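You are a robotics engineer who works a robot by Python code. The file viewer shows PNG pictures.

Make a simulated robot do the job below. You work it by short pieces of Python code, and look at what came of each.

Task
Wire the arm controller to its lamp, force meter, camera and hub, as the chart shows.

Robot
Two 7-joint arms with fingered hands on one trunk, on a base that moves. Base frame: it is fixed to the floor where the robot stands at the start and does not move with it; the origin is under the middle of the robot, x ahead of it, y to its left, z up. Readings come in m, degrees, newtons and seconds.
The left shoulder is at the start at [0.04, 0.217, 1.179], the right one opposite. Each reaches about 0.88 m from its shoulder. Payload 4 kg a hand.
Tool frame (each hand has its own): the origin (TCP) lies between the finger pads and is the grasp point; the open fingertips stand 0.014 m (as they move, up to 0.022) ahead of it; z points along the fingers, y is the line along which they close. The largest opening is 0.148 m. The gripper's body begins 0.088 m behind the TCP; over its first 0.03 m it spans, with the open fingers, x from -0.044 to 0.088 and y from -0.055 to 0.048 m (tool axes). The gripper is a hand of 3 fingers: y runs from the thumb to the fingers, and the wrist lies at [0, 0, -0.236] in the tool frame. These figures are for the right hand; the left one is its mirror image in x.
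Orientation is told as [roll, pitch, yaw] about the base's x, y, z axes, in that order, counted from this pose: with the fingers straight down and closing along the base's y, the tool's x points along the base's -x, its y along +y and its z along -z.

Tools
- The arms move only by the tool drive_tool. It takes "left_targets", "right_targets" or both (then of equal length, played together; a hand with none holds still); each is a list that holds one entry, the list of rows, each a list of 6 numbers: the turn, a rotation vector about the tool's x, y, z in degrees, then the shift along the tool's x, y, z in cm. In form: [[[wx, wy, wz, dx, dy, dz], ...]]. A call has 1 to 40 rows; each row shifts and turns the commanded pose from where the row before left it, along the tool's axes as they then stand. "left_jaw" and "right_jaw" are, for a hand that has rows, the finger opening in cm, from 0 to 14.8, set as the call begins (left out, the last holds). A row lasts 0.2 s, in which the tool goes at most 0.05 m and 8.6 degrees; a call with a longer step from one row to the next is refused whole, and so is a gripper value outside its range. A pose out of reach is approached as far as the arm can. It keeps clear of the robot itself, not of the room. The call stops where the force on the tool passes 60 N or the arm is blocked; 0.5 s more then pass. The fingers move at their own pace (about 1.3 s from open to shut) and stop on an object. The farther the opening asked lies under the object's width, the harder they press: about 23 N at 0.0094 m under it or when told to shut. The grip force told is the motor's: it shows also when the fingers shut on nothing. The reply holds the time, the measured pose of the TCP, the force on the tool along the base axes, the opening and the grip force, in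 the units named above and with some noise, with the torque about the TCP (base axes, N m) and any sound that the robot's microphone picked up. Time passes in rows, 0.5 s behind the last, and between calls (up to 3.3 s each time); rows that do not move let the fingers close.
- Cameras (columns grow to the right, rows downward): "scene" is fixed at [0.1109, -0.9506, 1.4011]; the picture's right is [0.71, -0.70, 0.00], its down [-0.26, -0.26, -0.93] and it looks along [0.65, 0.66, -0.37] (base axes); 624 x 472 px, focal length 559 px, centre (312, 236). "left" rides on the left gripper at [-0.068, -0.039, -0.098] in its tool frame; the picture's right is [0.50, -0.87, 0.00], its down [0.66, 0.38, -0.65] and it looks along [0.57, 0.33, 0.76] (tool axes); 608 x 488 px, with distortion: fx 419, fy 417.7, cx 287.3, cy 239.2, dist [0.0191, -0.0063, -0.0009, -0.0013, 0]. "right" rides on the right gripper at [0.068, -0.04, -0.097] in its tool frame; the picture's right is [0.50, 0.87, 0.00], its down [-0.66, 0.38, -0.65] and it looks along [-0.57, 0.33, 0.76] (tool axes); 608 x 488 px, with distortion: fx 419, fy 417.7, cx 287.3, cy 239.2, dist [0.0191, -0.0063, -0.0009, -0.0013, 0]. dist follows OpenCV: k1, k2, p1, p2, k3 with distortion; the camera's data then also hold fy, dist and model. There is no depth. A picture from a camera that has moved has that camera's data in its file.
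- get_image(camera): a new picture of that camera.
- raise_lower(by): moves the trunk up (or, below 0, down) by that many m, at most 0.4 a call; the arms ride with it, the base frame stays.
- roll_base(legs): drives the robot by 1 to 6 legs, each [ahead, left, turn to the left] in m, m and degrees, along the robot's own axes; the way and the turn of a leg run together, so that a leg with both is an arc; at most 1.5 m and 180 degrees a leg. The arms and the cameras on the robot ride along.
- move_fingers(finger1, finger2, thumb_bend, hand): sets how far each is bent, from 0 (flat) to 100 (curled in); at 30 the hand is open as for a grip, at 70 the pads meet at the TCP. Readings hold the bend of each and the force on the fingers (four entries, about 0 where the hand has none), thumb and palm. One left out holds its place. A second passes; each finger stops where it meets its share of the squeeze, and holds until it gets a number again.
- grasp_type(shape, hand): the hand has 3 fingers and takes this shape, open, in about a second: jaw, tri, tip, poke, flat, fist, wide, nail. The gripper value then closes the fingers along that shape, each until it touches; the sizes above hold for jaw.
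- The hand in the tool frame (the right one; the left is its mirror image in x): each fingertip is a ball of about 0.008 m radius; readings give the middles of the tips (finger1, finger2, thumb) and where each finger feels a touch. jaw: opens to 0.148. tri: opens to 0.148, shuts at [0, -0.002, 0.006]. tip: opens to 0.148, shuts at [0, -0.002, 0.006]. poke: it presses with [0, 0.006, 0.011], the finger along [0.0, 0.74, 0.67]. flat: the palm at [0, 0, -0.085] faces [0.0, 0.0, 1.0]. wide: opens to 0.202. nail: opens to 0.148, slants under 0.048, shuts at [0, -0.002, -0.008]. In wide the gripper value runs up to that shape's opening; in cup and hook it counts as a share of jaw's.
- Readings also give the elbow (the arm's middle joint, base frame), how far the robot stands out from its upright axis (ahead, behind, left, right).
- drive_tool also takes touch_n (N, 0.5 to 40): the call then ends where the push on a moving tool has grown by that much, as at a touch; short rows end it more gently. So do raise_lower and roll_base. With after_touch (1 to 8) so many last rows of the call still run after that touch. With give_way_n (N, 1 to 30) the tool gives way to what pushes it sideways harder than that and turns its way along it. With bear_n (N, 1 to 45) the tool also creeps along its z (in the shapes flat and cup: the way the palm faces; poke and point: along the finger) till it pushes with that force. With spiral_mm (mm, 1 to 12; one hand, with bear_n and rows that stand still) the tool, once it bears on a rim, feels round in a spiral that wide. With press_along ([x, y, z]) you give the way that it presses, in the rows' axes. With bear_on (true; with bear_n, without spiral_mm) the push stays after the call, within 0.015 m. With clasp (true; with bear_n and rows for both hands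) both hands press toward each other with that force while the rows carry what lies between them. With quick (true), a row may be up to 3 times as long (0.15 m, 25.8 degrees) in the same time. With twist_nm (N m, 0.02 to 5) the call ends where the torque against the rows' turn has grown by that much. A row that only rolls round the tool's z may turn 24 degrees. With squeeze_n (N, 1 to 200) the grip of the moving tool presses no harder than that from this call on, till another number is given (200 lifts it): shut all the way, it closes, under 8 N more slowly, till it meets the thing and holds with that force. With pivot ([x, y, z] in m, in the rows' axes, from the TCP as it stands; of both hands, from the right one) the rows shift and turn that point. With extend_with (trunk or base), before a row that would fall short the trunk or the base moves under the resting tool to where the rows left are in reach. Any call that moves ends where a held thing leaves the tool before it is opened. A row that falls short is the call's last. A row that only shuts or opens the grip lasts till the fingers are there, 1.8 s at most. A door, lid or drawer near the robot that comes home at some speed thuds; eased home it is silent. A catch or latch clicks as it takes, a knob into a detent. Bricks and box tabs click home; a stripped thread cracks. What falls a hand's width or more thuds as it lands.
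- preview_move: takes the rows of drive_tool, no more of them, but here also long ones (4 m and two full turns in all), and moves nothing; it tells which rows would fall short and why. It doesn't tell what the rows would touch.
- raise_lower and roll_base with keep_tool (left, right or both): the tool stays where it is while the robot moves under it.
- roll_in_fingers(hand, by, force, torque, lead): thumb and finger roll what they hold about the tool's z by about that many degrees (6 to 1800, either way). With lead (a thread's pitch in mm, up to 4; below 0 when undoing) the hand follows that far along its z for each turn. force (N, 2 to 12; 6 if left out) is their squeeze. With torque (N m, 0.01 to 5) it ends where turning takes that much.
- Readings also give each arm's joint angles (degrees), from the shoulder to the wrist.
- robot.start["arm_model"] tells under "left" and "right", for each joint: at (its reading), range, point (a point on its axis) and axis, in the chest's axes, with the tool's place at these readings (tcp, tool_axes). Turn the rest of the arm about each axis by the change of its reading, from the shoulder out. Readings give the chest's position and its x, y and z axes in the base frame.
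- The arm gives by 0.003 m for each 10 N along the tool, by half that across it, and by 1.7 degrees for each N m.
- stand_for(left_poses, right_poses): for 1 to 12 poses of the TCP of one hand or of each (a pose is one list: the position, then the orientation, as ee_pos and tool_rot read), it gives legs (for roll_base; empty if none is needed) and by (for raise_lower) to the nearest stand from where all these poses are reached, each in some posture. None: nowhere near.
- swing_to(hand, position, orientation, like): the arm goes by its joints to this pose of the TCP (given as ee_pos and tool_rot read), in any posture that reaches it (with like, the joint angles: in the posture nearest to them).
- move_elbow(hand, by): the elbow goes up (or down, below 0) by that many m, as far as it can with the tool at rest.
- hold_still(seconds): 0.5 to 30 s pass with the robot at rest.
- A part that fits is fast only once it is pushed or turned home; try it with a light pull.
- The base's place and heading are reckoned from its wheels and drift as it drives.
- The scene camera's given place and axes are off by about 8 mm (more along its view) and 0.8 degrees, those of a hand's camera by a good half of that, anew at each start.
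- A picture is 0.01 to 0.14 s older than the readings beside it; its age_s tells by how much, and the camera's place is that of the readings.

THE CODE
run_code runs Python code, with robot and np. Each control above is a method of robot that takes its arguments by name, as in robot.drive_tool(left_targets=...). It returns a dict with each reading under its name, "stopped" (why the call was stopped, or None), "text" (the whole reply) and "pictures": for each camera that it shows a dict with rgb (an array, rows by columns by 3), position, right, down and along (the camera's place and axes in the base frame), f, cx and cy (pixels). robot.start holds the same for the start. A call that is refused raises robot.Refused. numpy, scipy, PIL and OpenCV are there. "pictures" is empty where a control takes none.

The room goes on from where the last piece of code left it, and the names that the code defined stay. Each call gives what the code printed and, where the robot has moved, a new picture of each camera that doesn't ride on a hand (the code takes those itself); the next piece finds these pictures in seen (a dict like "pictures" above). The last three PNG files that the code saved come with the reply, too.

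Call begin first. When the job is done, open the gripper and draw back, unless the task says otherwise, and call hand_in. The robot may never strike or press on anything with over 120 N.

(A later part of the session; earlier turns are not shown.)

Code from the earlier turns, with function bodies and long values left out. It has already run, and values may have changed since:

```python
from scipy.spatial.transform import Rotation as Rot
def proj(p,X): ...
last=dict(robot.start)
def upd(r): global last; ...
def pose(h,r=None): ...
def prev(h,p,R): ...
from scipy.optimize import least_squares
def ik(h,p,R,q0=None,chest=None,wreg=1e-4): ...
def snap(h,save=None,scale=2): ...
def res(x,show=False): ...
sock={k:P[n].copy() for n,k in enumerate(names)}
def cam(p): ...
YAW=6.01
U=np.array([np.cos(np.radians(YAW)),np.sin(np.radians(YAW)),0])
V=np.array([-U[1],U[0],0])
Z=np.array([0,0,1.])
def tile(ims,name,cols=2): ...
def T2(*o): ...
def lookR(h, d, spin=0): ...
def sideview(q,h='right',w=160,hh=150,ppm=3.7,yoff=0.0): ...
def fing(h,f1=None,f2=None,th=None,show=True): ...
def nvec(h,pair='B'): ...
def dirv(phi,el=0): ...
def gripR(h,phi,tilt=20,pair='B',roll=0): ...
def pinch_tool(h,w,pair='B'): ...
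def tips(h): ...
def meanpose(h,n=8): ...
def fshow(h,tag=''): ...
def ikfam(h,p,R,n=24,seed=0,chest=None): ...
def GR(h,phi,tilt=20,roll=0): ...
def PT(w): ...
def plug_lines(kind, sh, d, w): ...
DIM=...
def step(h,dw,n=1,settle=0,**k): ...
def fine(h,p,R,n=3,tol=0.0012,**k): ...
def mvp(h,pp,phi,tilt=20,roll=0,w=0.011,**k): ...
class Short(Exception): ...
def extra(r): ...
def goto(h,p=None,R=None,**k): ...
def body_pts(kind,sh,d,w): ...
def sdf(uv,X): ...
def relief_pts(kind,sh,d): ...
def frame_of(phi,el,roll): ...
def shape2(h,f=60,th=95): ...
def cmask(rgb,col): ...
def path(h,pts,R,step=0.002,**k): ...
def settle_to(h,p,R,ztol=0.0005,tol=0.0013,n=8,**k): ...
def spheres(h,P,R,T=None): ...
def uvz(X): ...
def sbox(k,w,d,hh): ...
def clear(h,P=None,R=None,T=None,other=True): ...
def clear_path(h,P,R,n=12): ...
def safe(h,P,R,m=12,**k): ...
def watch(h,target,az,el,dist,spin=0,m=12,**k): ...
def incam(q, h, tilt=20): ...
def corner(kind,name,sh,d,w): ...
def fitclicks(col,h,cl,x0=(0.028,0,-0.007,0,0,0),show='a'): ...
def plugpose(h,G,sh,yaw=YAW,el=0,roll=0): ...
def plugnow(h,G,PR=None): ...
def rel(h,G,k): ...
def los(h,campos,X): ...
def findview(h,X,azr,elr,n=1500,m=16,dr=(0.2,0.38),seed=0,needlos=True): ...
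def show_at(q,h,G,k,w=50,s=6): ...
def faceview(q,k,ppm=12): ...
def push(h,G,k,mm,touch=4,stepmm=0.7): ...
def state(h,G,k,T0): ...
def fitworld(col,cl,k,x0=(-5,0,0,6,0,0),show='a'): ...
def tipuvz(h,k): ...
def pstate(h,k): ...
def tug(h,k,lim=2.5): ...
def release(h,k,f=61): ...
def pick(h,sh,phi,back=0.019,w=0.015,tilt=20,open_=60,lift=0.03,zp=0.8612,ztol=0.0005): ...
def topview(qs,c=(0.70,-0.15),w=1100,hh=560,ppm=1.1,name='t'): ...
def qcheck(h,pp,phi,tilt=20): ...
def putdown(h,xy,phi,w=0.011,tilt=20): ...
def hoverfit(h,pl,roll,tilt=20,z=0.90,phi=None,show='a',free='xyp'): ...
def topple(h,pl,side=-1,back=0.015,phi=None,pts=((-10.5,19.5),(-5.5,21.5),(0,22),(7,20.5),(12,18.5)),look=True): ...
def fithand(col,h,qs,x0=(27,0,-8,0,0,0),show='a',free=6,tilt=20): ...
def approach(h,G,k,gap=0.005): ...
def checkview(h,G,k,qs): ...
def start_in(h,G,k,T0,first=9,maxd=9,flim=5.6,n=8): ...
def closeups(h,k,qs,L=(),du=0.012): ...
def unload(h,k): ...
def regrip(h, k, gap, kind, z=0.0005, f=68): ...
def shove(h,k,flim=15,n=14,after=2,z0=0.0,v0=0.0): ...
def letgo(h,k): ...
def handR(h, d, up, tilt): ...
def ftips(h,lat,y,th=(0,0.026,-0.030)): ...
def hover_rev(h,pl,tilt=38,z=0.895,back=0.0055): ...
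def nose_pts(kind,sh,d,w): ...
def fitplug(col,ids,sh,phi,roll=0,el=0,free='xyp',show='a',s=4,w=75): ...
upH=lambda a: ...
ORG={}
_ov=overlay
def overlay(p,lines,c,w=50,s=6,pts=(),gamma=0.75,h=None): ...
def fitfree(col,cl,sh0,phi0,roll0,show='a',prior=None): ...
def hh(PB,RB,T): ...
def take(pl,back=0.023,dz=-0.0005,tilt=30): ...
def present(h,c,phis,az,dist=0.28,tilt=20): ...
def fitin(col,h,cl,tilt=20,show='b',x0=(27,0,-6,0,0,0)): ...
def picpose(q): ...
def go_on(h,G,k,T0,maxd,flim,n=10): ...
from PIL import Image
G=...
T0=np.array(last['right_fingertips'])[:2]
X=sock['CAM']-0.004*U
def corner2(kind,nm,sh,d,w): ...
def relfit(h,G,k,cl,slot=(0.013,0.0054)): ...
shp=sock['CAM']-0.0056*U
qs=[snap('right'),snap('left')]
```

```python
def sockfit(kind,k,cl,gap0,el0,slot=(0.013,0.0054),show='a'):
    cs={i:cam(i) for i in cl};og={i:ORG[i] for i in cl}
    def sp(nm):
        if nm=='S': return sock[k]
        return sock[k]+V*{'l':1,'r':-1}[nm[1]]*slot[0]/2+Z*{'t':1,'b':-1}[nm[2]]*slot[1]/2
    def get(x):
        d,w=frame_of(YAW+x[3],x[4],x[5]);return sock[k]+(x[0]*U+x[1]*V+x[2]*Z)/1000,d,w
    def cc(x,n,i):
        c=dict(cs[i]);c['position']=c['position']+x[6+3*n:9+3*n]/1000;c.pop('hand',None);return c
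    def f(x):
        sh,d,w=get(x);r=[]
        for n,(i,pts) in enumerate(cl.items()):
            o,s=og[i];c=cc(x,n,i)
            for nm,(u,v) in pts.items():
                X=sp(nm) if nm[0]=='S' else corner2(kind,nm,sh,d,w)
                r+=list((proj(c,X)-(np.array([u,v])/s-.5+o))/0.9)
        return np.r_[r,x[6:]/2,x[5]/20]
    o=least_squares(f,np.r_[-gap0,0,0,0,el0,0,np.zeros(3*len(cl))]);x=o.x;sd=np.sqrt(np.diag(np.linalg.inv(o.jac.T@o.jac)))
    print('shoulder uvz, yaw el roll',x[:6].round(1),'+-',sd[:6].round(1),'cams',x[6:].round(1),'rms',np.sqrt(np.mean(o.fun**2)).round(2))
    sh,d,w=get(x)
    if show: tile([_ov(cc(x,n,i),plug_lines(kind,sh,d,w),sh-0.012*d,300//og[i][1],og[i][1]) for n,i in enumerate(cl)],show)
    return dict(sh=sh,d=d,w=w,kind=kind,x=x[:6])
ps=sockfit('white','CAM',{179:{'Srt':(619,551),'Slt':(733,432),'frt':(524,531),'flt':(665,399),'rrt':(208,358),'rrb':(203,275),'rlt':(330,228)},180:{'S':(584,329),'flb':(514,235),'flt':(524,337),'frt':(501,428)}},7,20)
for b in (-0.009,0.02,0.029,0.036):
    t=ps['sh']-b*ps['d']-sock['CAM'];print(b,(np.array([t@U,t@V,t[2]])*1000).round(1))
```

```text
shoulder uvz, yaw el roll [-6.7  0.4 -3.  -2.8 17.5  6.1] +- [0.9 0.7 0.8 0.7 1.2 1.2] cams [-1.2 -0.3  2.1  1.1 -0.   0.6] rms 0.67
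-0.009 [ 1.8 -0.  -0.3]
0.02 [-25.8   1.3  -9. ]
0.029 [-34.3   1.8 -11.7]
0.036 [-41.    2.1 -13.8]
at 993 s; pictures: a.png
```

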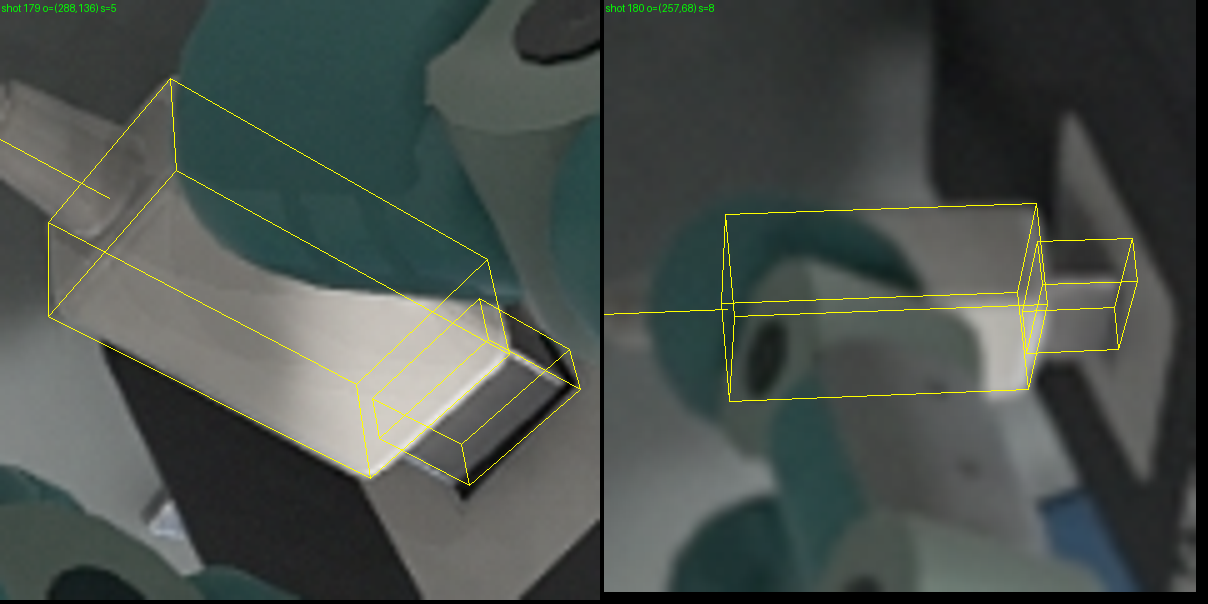

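```python
d=ps['d']; l=dirv(YAW-2.8+90); up_=np.cross(d,l)
R=handR('right',d,up_,20)
tgt=ps['sh']-(0.029+0.0085)*d
P0=tgt-R@np.array([0,0.0073,0.006])
print(clear('right',P0,R))
P,R0=pose('right')
goto('right',P-0.003*U,R0,step=0.003,quiet=True)
goto('right',P0-0.003*d,R,step=0.003,ang=3,quiet=True)
settle_to('right',P0-0.002*d,R,ztol=0.0007,tol=0.001)
def tp():
    t=tips('right')[:2]-ps['sh'];print('tips in plug frame',(np.c_[t@d,t@l,t@up_]*1000).round(1).tolist())
fing('right',65,65);tp()
qs=[snap('right'),snap('left')]
tile([overlay(qs[0],plug_lines('white',ps['sh'],ps['d'],ps['w']),ps['sh']-0.02*d,w=100,s=3,gamma=0.6),overlay(qs[1],plug_lines('white',ps['sh'],ps['d'],ps['w']),ps['sh']-0.02*d,w=50,s=6,gamma=0.6)],'a')
```

```text
{'table': 23, 'cam': 28, 'hand': 34}
Traceback (most recent call last):
  File "code119", line 7, in <module>
    goto('right',P-0.003*U,R0,step=0.003,quiet=True)
    ~~~~^^^^^^^^^^^^^^^^^^^^^^^^^^^^^^^^^^^^^^^^^^^^
  File "code33", line 14, in goto
    if e>0.005 or r['stopped']: raise Short(f'{h} short by {e:.4f} {r["stopped"]} q={r[h+"_joint angles"]}')
                                ^^^^^^^^^^^^^^^^^^^^^^^^^^^^^^^^^^^^^^^^^^^^^^^^^^^^^^^^^^^^^^^^^^^^^^^^^^^^
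Short: right short by 0.0062 None q=[77.0, 38.2, -64.5, 48.4, 110.0, -116.6, -38.0]
at 996 s; pictures: scene
```

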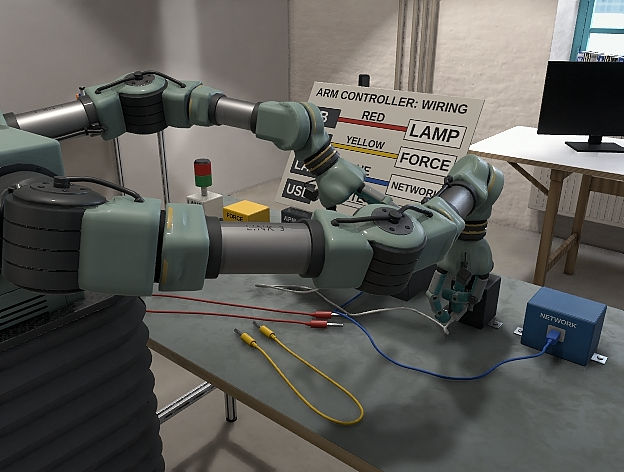

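```python
R0=np.diag([-1.,1,-1])
print(last['text'])
print(pose('right'),clear('right'))
qs=[snap('right'),snap('left'),snap('scene')]
tile([Image.fromarray(qs[0]['rgb']),Image.fromarray(qs[1]['rgb']),Image.fromarray(qs[2]['rgb'][230:390,380:580]).resize((600,480),Image.LANCZOS)],'a')
```

```text
time: 996.5
left_ee_pos: [0.844, -0.3651, 1.0269]
left_tool_rot: [-6.9, 37.5, 117.9]
left_ft_force: [0.1, -1.2, -0.5]
left_wrist_torque: [0.03, 0.0, 0.0]
left_opening: 0.147
left_grasp_force: 0.1
left_shape: jaw
left_bend: [30.0, 30.0, 31.0]
left_finger forces: [0.0, 0.0, 0.0, 0.1, 0.1, 0.0]
left_fingertips: [[-0.0708, 0.0417, 0.006], [0.0708, 0.041, 0.0057], [0.0007, -0.0815, 0.0061]]
left_joint angles: [101.3, -12.3, -103.1, 59.7, 110.5, -53.0, -67.2]
left_elbow: [0.5964, -0.0143, 1.2426]
right_ee_pos: [0.8928, -0.5146, 0.9036]
right_tool_rot: [0.7, -0.7, 0.1]
right_ft_force: [-7.8, -3.7, 4.0]
right_wrist_torque: [0.2, -0.45, 0.03]
right_opening: 0.0277
right_grasp_force: 4.6
right_shape: fingers
right_bend: [62.0, 59.0, 96.0]
right_finger forces: [0.1, 8.6, 0.1, 0.0, 0.0, 0.0]
right_fingertips: [[0.0192, 0.0115, 0.0059], [-0.0226, 0.0126, 0.0075], [-0.0001, 0.025, -0.0288]]
right_touch: [-, [-0.0505, 0.0261, -0.0308], -]
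right_joint angles: [77.0, 38.2, -64.5, 48.4, 110.0, -116.6, -38.0]
right_elbow: [0.6112, -0.551, 1.1247]
right joints allow a turn about the tool's z of: [220.0, -130.0]
trunk travel left (down, up): [-0.351, 0.155]
robot x, y, heading: [0.2277, -0.1685, 6.2]
stands out: [0.687, 0.276, 0.279, 0.5]
chest position: [0.232, -0.1708, 1.1793]
chest axes: [[0.9941, 0.1082, -0.0032], [-0.1082, 0.9941, 0.0025], [0.0035, -0.0022, 1.0]]
(array([ 0.8928, -0.5146,  0.9036]), array([[-0.9999, -0.0019,  0.0122],
       [-0.0017,  0.9999,  0.0122],
       [-0.0122,  0.0122, -0.9999]])) {'cam': -1, 'lens': 3, 'table': 35}
shot 181 right
shot 182 left
shot 183 scene
at 996 s; pictures: a.png
```

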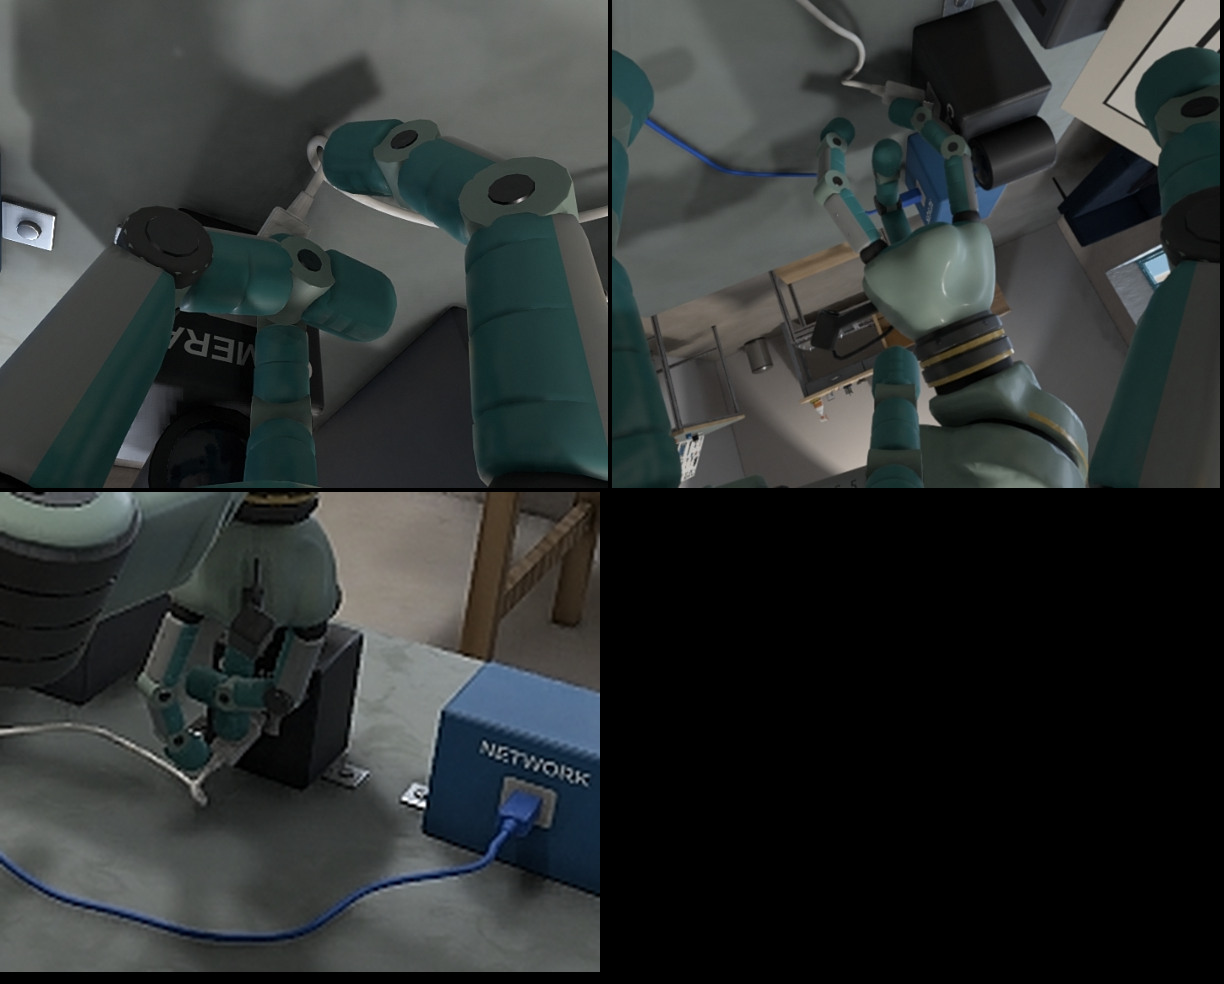

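```python
def rpy2R(r): return Rot.from_euler('xyz',r,degrees=True).as_matrix()@np.diag([-1.,1,-1])
P,Rc=pose('right')
goto('right',P-0.012*U+0.012*Z,Rc,step=0.004); fshow('right')
goto('right',P-0.035*U+0.045*Z,Rc,step=0.008); fshow('right')
safe('right',sock['CAM']-0.07*U+0.035*Z,GR('right',YAW,25),step=0.008,ang=5,settle=1)
upd(robot.hold_still(seconds=0.5))
qs=[snap('right'),snap('left')]
tile([overlay(qs[0],[],shp-0.016*U-0.005*Z,w=62,s=6,gamma=0.6),overlay(qs[1],[],shp-0.016*U-0.005*Z,w=46,s=8,gamma=0.6)],'a')
```

```text
right at [ 0.8835 -0.5136  0.914 ] [0.3, 0.1, -0.1] err mm [ 2.6  2.3 -1.6] deg 0.92 F [0.9, -0.1, 0.3] stop None
 997.9 [62.0, 62.0, 96.0] [[19.2, 11.5, 5.9], [-19.8, 12.6, 6.1], [-0.1, 25.0, -28.8]] [0.1, 0.0, 0.0, 0.0, 0.1, 0.0]
right at [ 0.8576 -0.5182  0.9483] [0.3, -0.7, -0.1] err mm [-0.4  0.1 -0.3] deg 0.45 F [-0.4, -0.3, -0.4] stop None
 999.7 [62.0, 62.0, 97.0] [[19.2, 11.5, 5.9], [-19.8, 12.6, 6.1], [0.6, 25.2, -28.7]] [0.1, 0.0, 0.0, 0.0, 0.1, 0.1]
right at [ 0.8763 -0.5104  0.9323] [25.4, 0.2, -83.8] err mm [-0.4  0.6  1.3] deg 0.49 F [-0.2, 0.0, -1.2] stop None
shot 184 right
shot 185 left
at 1004 s; pictures: scene, a.png
```

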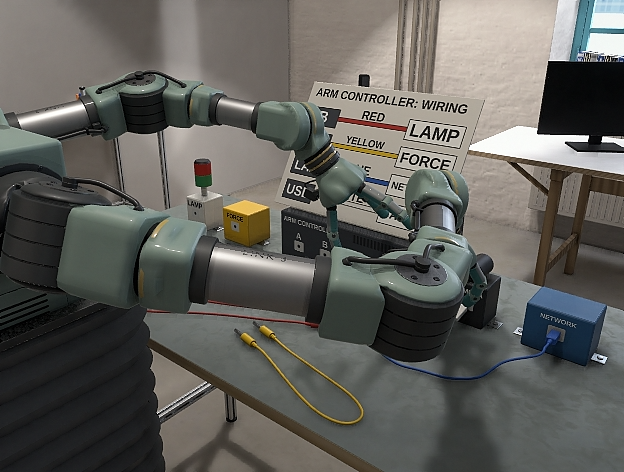

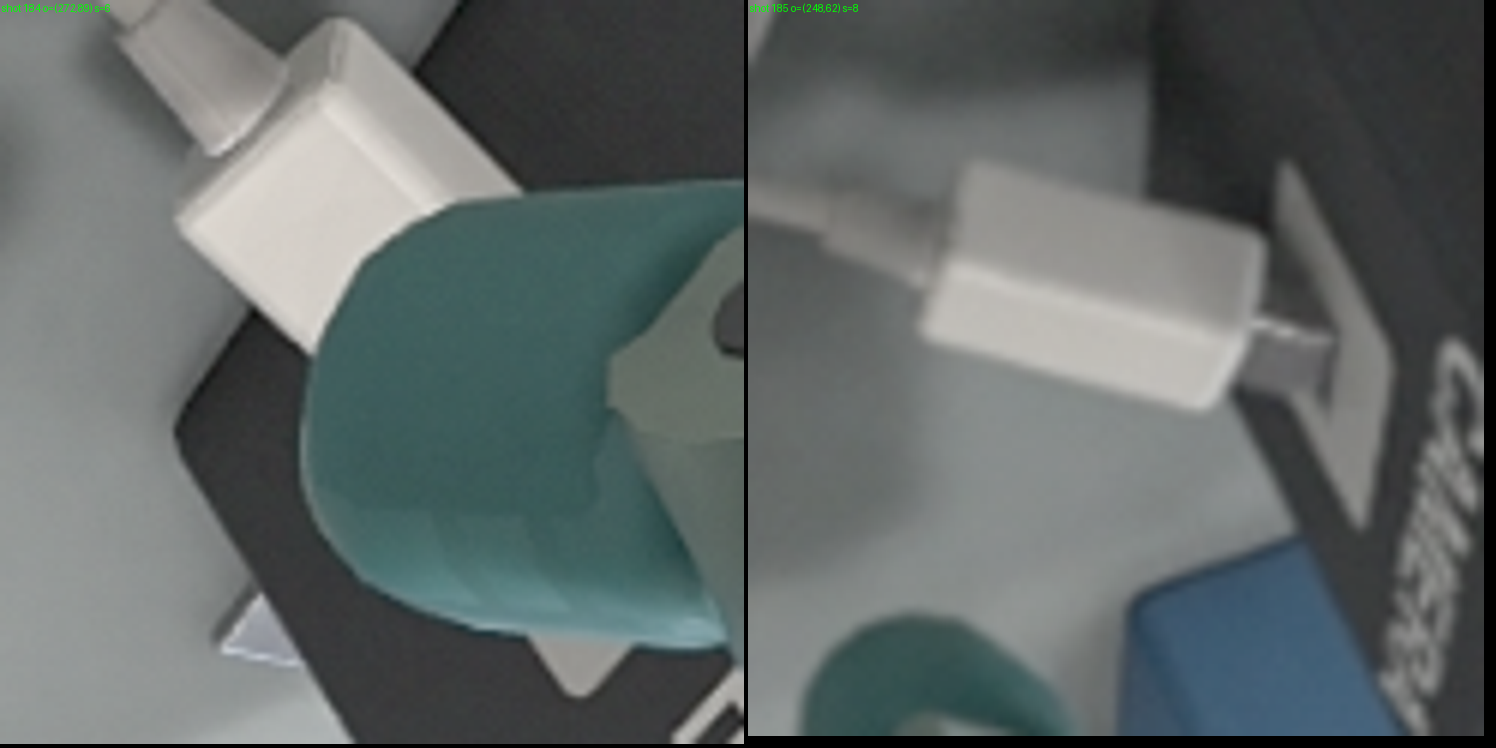

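```python
ps=sockfit('white','CAM',{184:{'rlb':(340,14),'rlt':(325,92),'rrt':(171,222),'rrb':(188,160)},185:{'S':(576,346),'rlb':(220,157),'rlt':(200,272),'rrt':(169,335),'flb':(523,232),'flt':(497,345),'frt':(464,415)}},7,30)
for b in (-0.009,0.02,0.029,0.036):
    t=ps['sh']-b*ps['d']-sock['CAM'];print(b,(np.array([t@U,t@V,t[2]])*1000).round(1))
```

```text
shoulder uvz, yaw el roll [ -7.6   1.9  -3.9 -14.6  28.8  16. ] +- [1.  2.2 1.7 1.2 1.2 1.5] cams [ 0.1 -0.3  0.5  1.8  0.5  0.7] rms 0.56
-0.009 [ 0.1 -0.1  0.4]
0.02 [-24.5   6.3 -13.5]
0.029 [-32.2   8.3 -17.9]
0.036 [-38.1   9.8 -21.2]
at 1004 s; pictures: a.png
```

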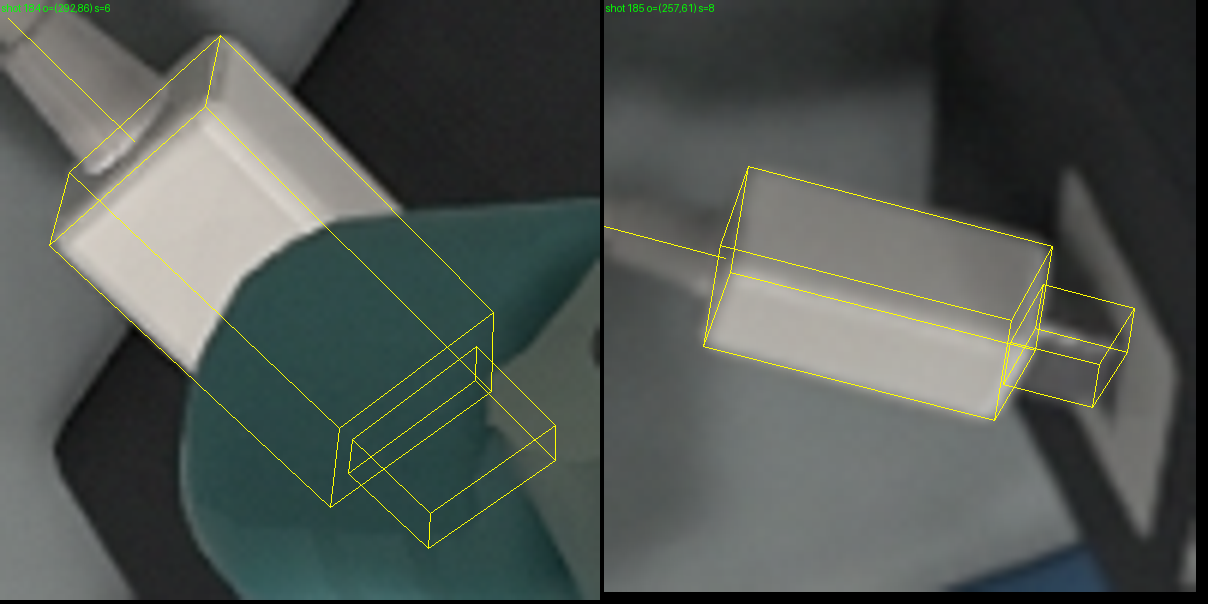

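```python
d=ps['d']; l=ps['w']; up_=np.cross(d,l)
Rg=handR('right',d,up_,18)
tgt=ps['sh']-0.0205*d+0.0008*up_
Pg=tgt-Rg@np.array([0,0.007,0.006])
print(clear('right',Pg,Rg),ik('right',Pg,Rg,wreg=3e-4))
fing('right',60,60,show=False)
safe('right',Pg+0.03*up_-0.008*d,Rg,step=0.008,ang=4,m=8)
goto('right',Pg+0.012*up_,Rg,step=0.004,quiet=True); upd(robot.hold_still(seconds=0.5))
def tp():
    t=tips('right')[:2]-ps['sh'];print('tips in plug frame',(np.c_[t@d,t@l,t@up_]*1000).round(1).tolist())
tp()
qs=[snap('right'),snap('left')]
tile([overlay(qs[0],plug_lines('white',ps['sh'],ps['d'],ps['w']),ps['sh']-0.015*d,w=100,s=3,gamma=0.6),overlay(qs[1],plug_lines('white',ps['sh'],ps['d'],ps['w']),ps['sh']-0.015*d,w=50,s=6,gamma=0.6)],'a')
```

```text
{'cam': 10, 'table': 18, 'lens': 19} (array([ 48.4047,  59.7631, -55.4267,  92.4948,  59.6875, -50.5781,  64.0413]), np.float64(0.00036618440042602456))
right at [ 0.8896 -0.5047  0.903 ] [47.6, 13.9, -91.0] err mm [ 0.3  0.1 -0.2] deg 0.28 F [0.2, -0.3, 0.6] stop None
tips in plug frame [[-14.5, 22.8, 15.2], [-15.3, -23.5, 14.3]]
shot 186 right
shot 187 left
at 1009 s; pictures: scene, a.png
```

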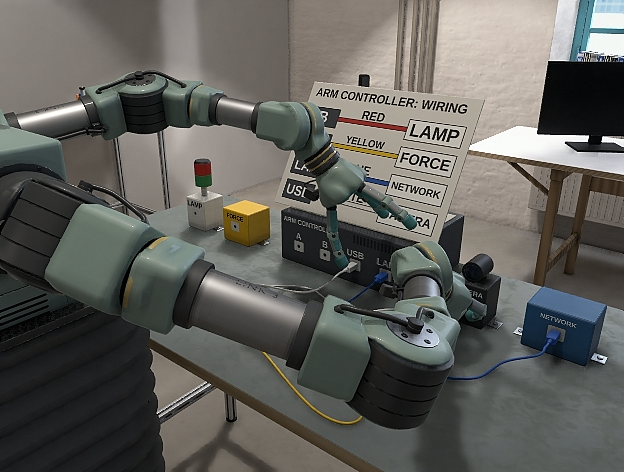

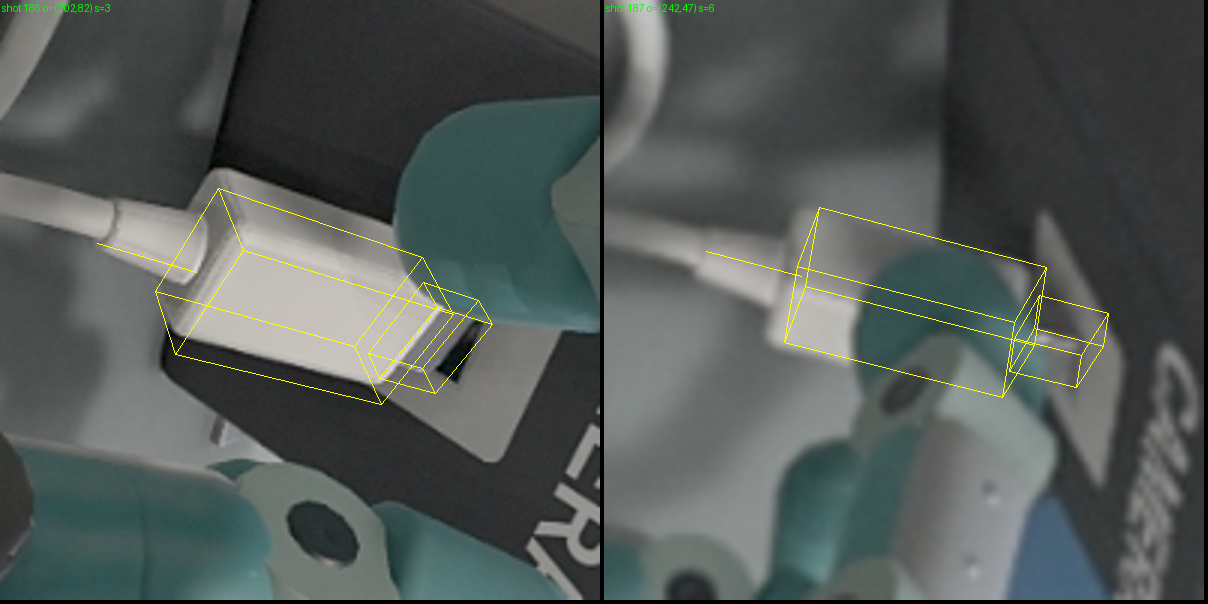

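```python
Pg2=Pg+0.001*l-0.0006*up_-0.001*d
goto('right',Pg2+0.002*up_,Rg,step=0.003,quiet=True)
settle_to('right',Pg2,Rg,ztol=0.0008,tol=0.0012);tp()
fing('right',64,64,show=False); r=fing('right',74,74); print(r.get('right_touch')); tp()
assert min(r['right_finger forces'][:2])>3
goto('right',pose('right')[0]-0.012*U+0.003*Z,Rg,step=0.003); fshow('right')
G0=dict(sh=np.array([0.027,0,-0.006]),d=np.array([1.,0,0]),w=np.array([0,1.,0]),kind='white',tilt=18)
P_,R_=plugpose('right',G0,sock['CAM']-0.035*U+0.004*Z); safe('right',P_,R_,step=0.005,ang=3,settle=1,m=8)
upd(robot.hold_still(seconds=0.5)); fshow('right')
qs=[snap('right'),snap('left')]; qs[1]['other']=pose('right')
ctr=np.array([0.018,0,-0.006])
tile([overlay(incam(q,'right',18),[],ctr,*((75,5) if q['hand']=='right' else (46,8))) for q in qs],'a')
```

```text
settled 4 [-0.4  0.3  0.2] [-0.8, 0.6, 0.0]
tips in plug frame [[-15.4, 24.9, 2.9], [-16.1, -21.4, 2.0]]
right bend [68.0, 68.0, 97.0] tips [[13.5, 4.1, 5.8], [-12.3, 3.9, 4.9], [-0.4, 27.0, -28.3]] ff [7.3, 7.3, 0.0, 0.0, 0.0, 0.0] grip 7.1 F [0.2, -0.8, -0.2] 
[[0.009, 0.0038, 0.0076], [-0.007, 0.003, 0.0047], None]
tips in plug frame [[-24.7, 14.9, -0.5], [-25.2, -10.9, 0.4]]
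right at [ 0.8988 -0.4991  0.8842] [47.7, 13.7, -90.9] err mm [0.4 0.3 0.2] deg 0.29 F [-0.4, -0.2, 0.7] stop None
 1016.0 [67.0, 68.0, 97.0] [[13.5, 4.1, 5.8], [-12.2, 4.4, 6.0], [-0.4, 27.0, -28.3]] [7.1, 7.2, 0.0, 0.1, 0.0, 0.1]
right at [ 0.8841 -0.5117  0.9059] [17.9, 0.6, -83.7] err mm [-0.5 -1.5 -0.1] deg 0.67 F [0.0, -0.5, -0.2] stop None
 1019.5 [67.0, 68.0, 96.0] [[13.5, 4.1, 5.8], [-12.2, 4.4, 6.0], [-0.4, 25.4, -28.6]] [7.1, 7.2, 0.0, 0.0, 0.0, 0.0]
shot 188 right
shot 189 left
at 1019 s; pictures: scene, a.png
```

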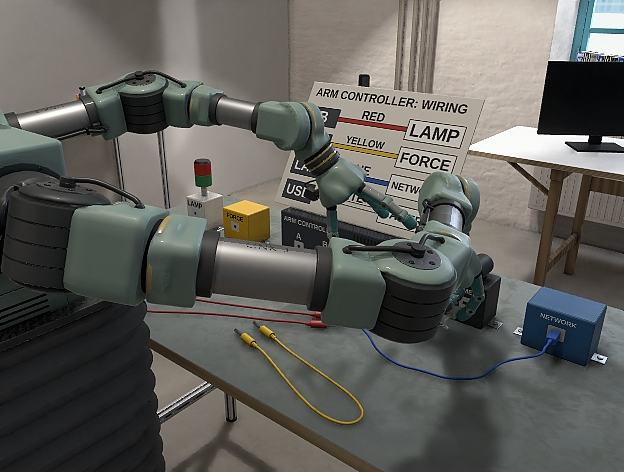

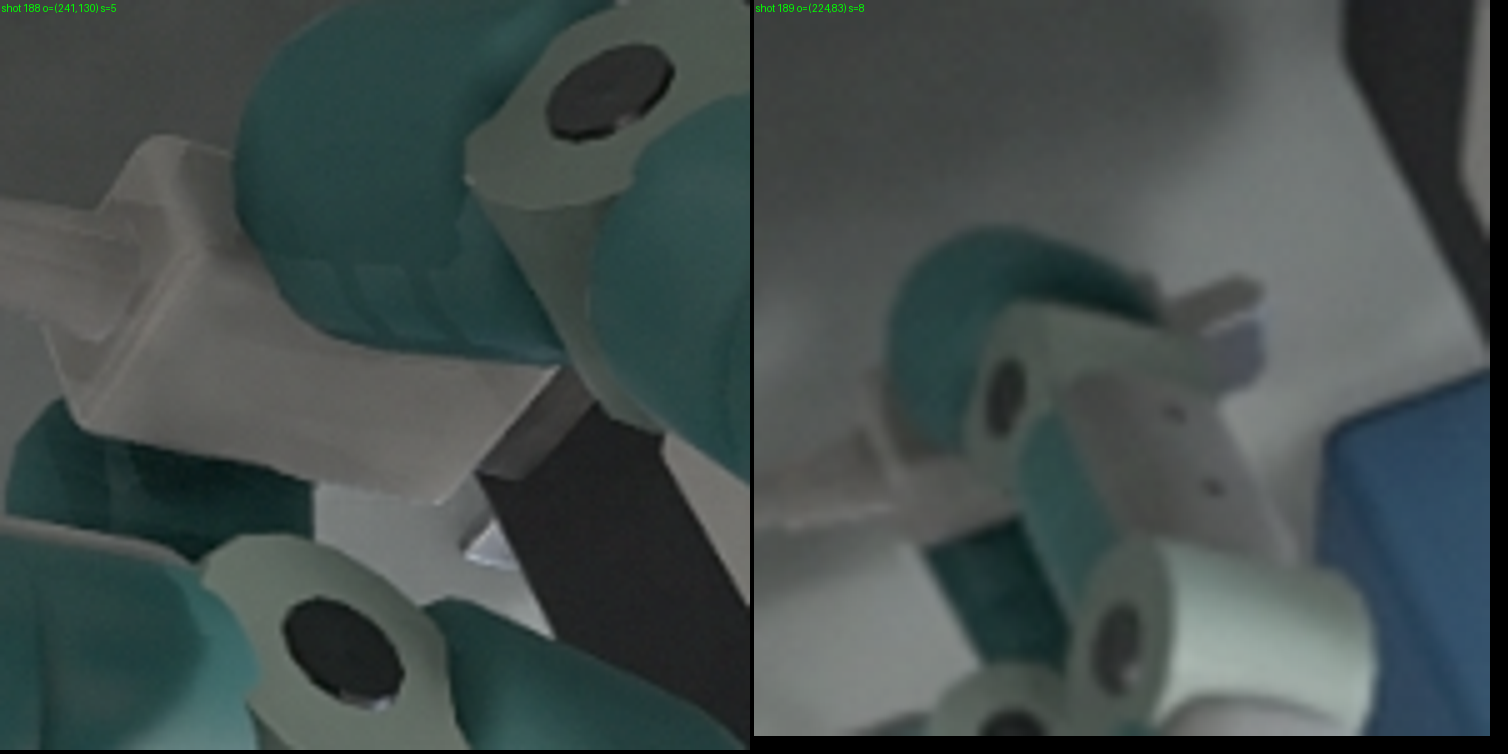

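```python
for phi in (35,70):
    Rq=GR('right',phi,18); safe('right',np.array([0.868,-0.505,0.915])-Rq@PT(0.011),Rq,step=0.008,ang=4,settle=1,m=10,quiet=True); upd(robot.hold_still(seconds=0.5))
    q=snap('left'); q['other']=pose('right'); qs.append(q); print(clear('right'))
tile([overlay(incam(q,'right',18),[],ctr,*((75,4) if q['hand']=='right' else (37,8))) for q in qs],'a'); fshow('right')
```

```text
shot 190 left
{'hand': 36, 'cam': 51, 'table': 52}
shot 191 left
{'lens': 38, 'cam': 38, 'table': 53}
 1025.1 [67.0, 68.0, 96.0] [[13.5, 4.1, 5.8], [-12.2, 4.4, 6.0], [-0.6, 25.4, -29.0]] [7.2, 7.2, 0.0, 0.0, 0.0, 0.0]
at 1025 s; pictures: scene, a.png
```

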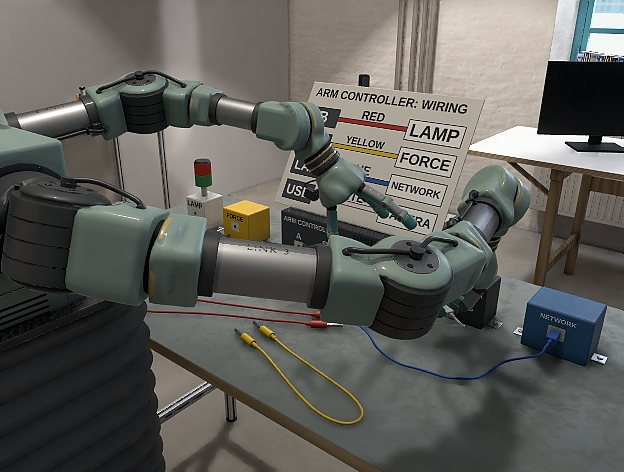

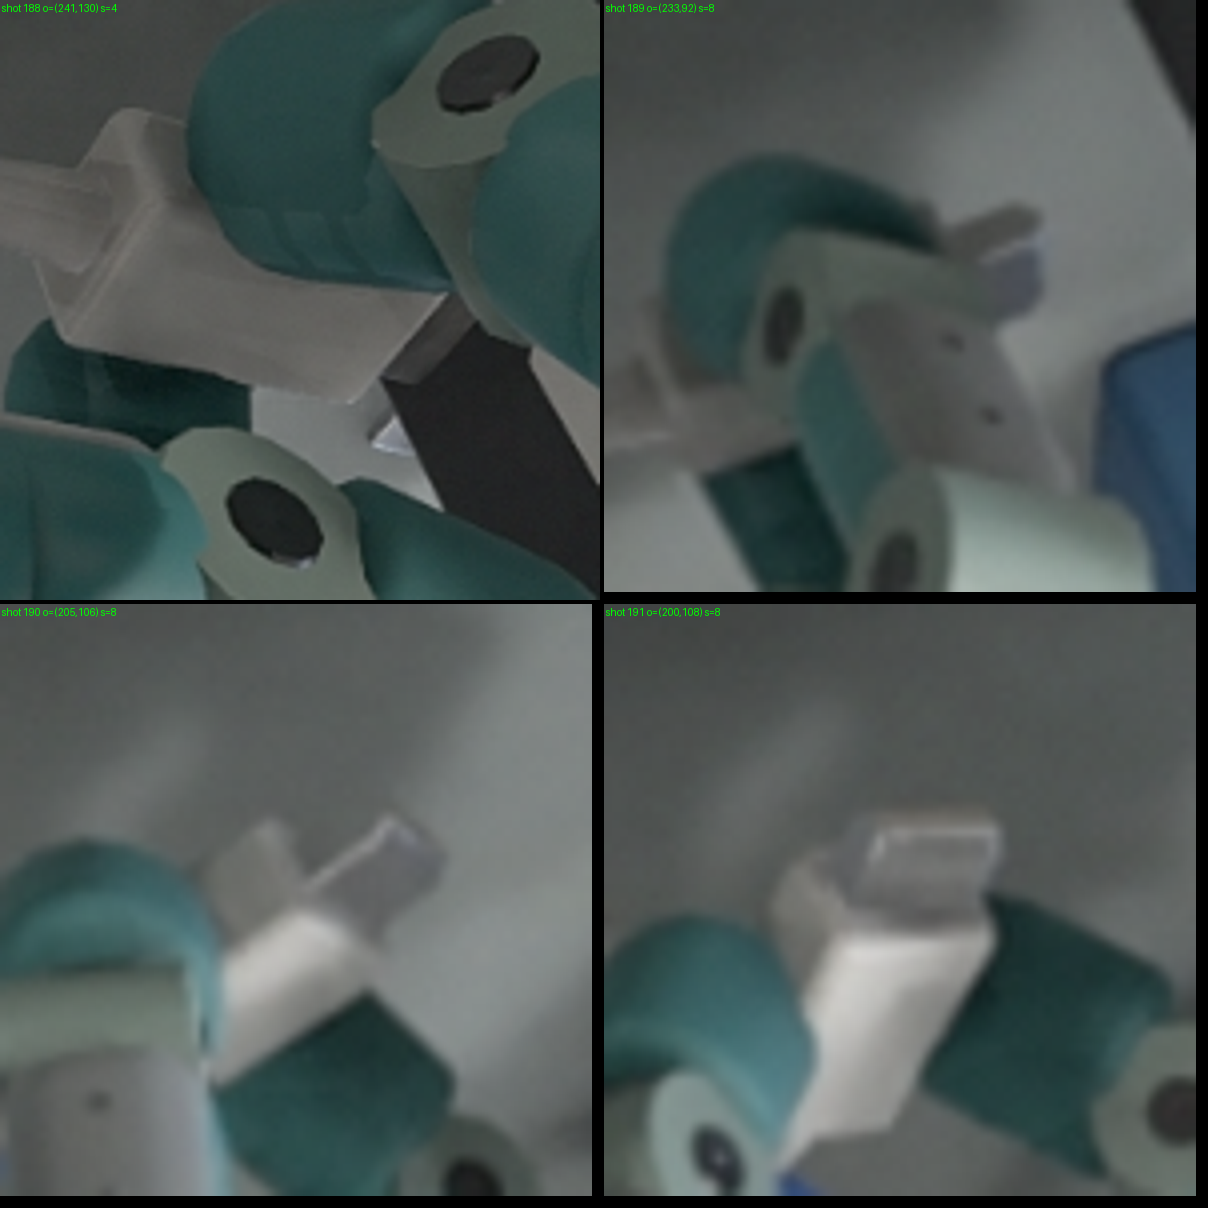

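```python
def corner(kind,name,sh,d,w):
    D=DIM[kind];up=np.cross(d,w)
    if name=='tip': return sh+d*D['n']
    if name=='sh': return sh
    if name=='rear': return sh-d*D['L']
    if name=='relief': return sh-d*(D['L']+0.012)
    l={'l':1,'r':-1}[name[1]];u={'t':1,'b':-1}[name[2]]
    if name[0]=='n': return sh+d*D['n']+w*l*D['nW']/2+up*u*D['nT']/2
    s={'f':0,'r':-D['L']}[name[0]]
    return sh+d*s+w*l*D['W']/2+up*u*D['T']/2
corner2=corner
G=fitin('white','right',{188:{'rlb':(120,106),'rlt':(153,203),'rrt':(63,342),'rrb':(35,258),'frt':(346,404),'flt':(448,294),'nrt':(412,384)},189:{'nlb':(421,200),'nlt':(443,232),'nrt':(436,305),'rlb':(44,300)},190:{'flb':(272,208),'flt':(310,301),'frt':(385,371),'nlt':(395,214),'nrt':(448,264)},191:{'flt':(234,326),'frt':(394,321),'flb':(193,249),'nlt':(274,228),'nrt':(398,221),'rrt':(289,524)}},tilt=18,show='a')
```

```text
in hand [23.   2.3 -4.7 -2.1 -3.2  1.2] +- [0.4 0.5 0.5 0.5 0.6 0.9] offs [ 1.3 -0.2 -1.2  0.8 -1.1  1.7 -0.3  0. ] rms 1.05
at 1025 s; pictures: a.png
```

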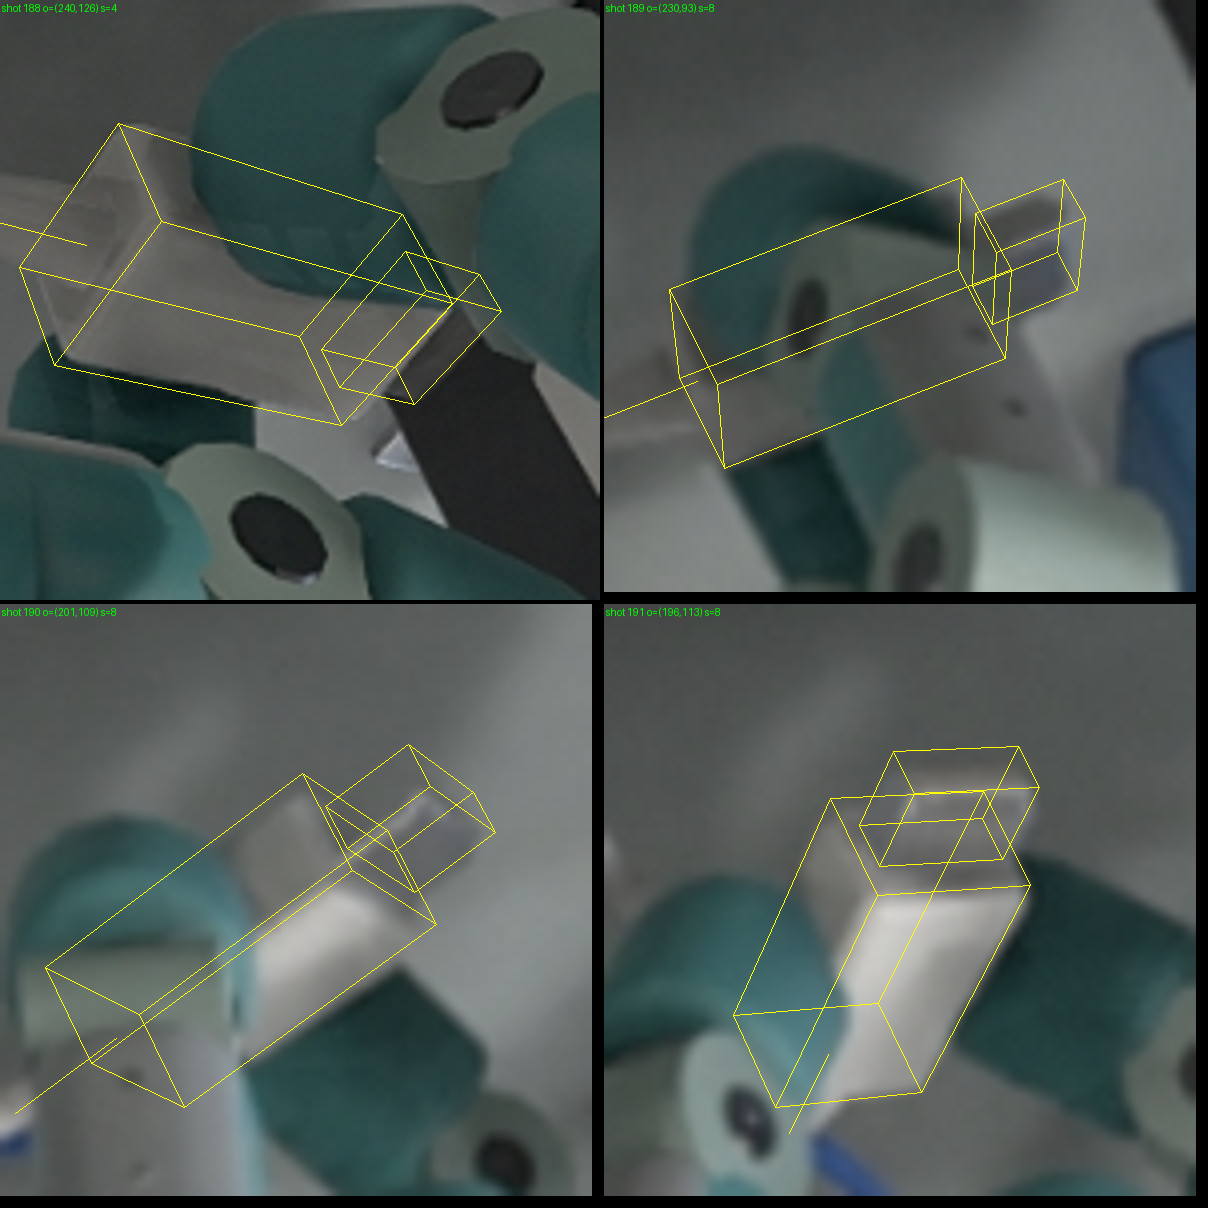

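```python
T0=np.array(last['right_fingertips'])[:2]
P_,R_=plugpose('right',G,sock['CAM']-U*0.035+Z*0.008); safe('right',P_,R_,step=0.008,ang=4)
P_,R_=plugpose('right',G,sock['CAM']-U*(0.009+0.0035)); goto('right',P_-0.003*U,R_,step=0.005,quiet=True); settle_to('right',P_,R_,ztol=0.0008,tol=0.001)
upd(robot.hold_still(seconds=0.5)); print(rel('right',G,'CAM'),clear('right'))
qs=[snap('right'),snap('left')]
tile([overlay(qs[0],[],X-0.012*U,w=75,s=5,gamma=0.6),overlay(qs[1],[],X,w=31,s=12,gamma=0.6)],'a')
```

```text
right at [ 0.8902 -0.5121  0.9076] [21.1, -1.0, -81.5] err mm [1.4 0.8 0.2] deg 0.48 F [0.0, -0.7, 0.7] stop None
settled 4 [-0.3  0.   0.1] [-0.1, -0.3, 0.9]
[-3.6  0.1  0.3] {'cam': 12, 'hand': 13, 'lens': 20}
shot 192 right
shot 193 left
at 1033 s; pictures: scene, a.png
```

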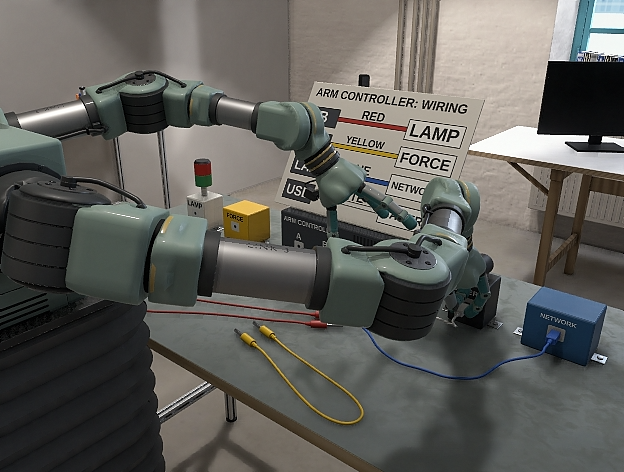

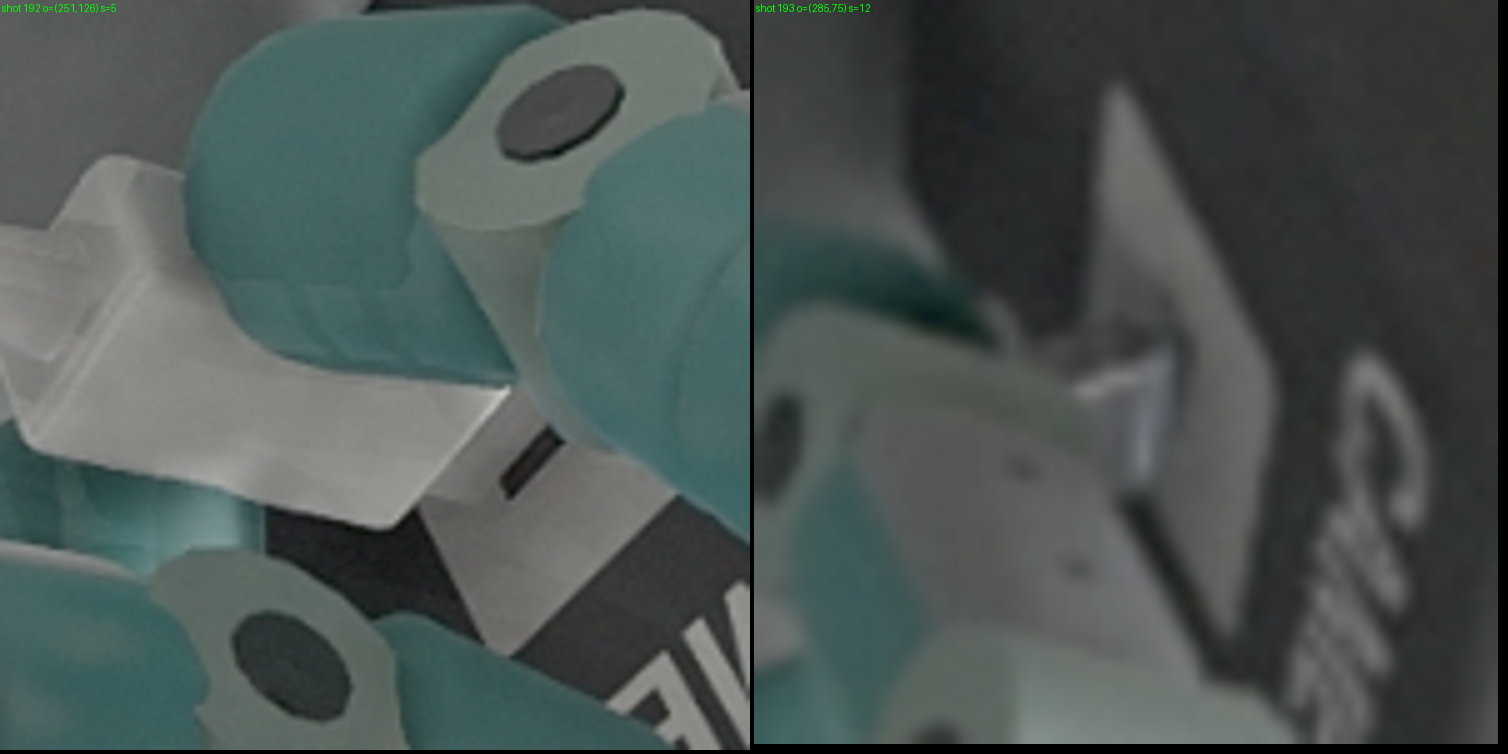

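```python
t=relfit('right',G,'CAM',{192:{'Srt':(513,501),'rlb':(103,153),'rrt':(27,446),'frt':(391,530),'flt':(513,388),'rlt':(143,272),'nrt':(477,506)},193:{'S':(420,365),'nlb':(388,305),'nlt':(423,345),'nrt':(398,495)}})
step('right',((-1.5-t[0])*U-t[1]*V-t[2]*Z)/1000,n=4); upd(robot.hold_still(seconds=0.5)); print(rel('right',G,'CAM'))
qs=[snap('right'),snap('left')]
tile([overlay(qs[0],[],X-0.012*U,w=75,s=5,gamma=0.6),overlay(qs[1],[],X,w=31,s=12,gamma=0.6)],'a')
```

```text
tip uvz [-1.7 -2.2 -0.1] +- [0.7 0.6 0.6] rot [-0.1 -1.5  0.5] cams [ 1.  -1.4  0.5  2.1  0.1  0.5] rms 0.99 model [-3.6  0.1  0.3]
[-3.3  2.6  0.4]
shot 194 right
shot 195 left
at 1035 s; pictures: scene, a.png
```

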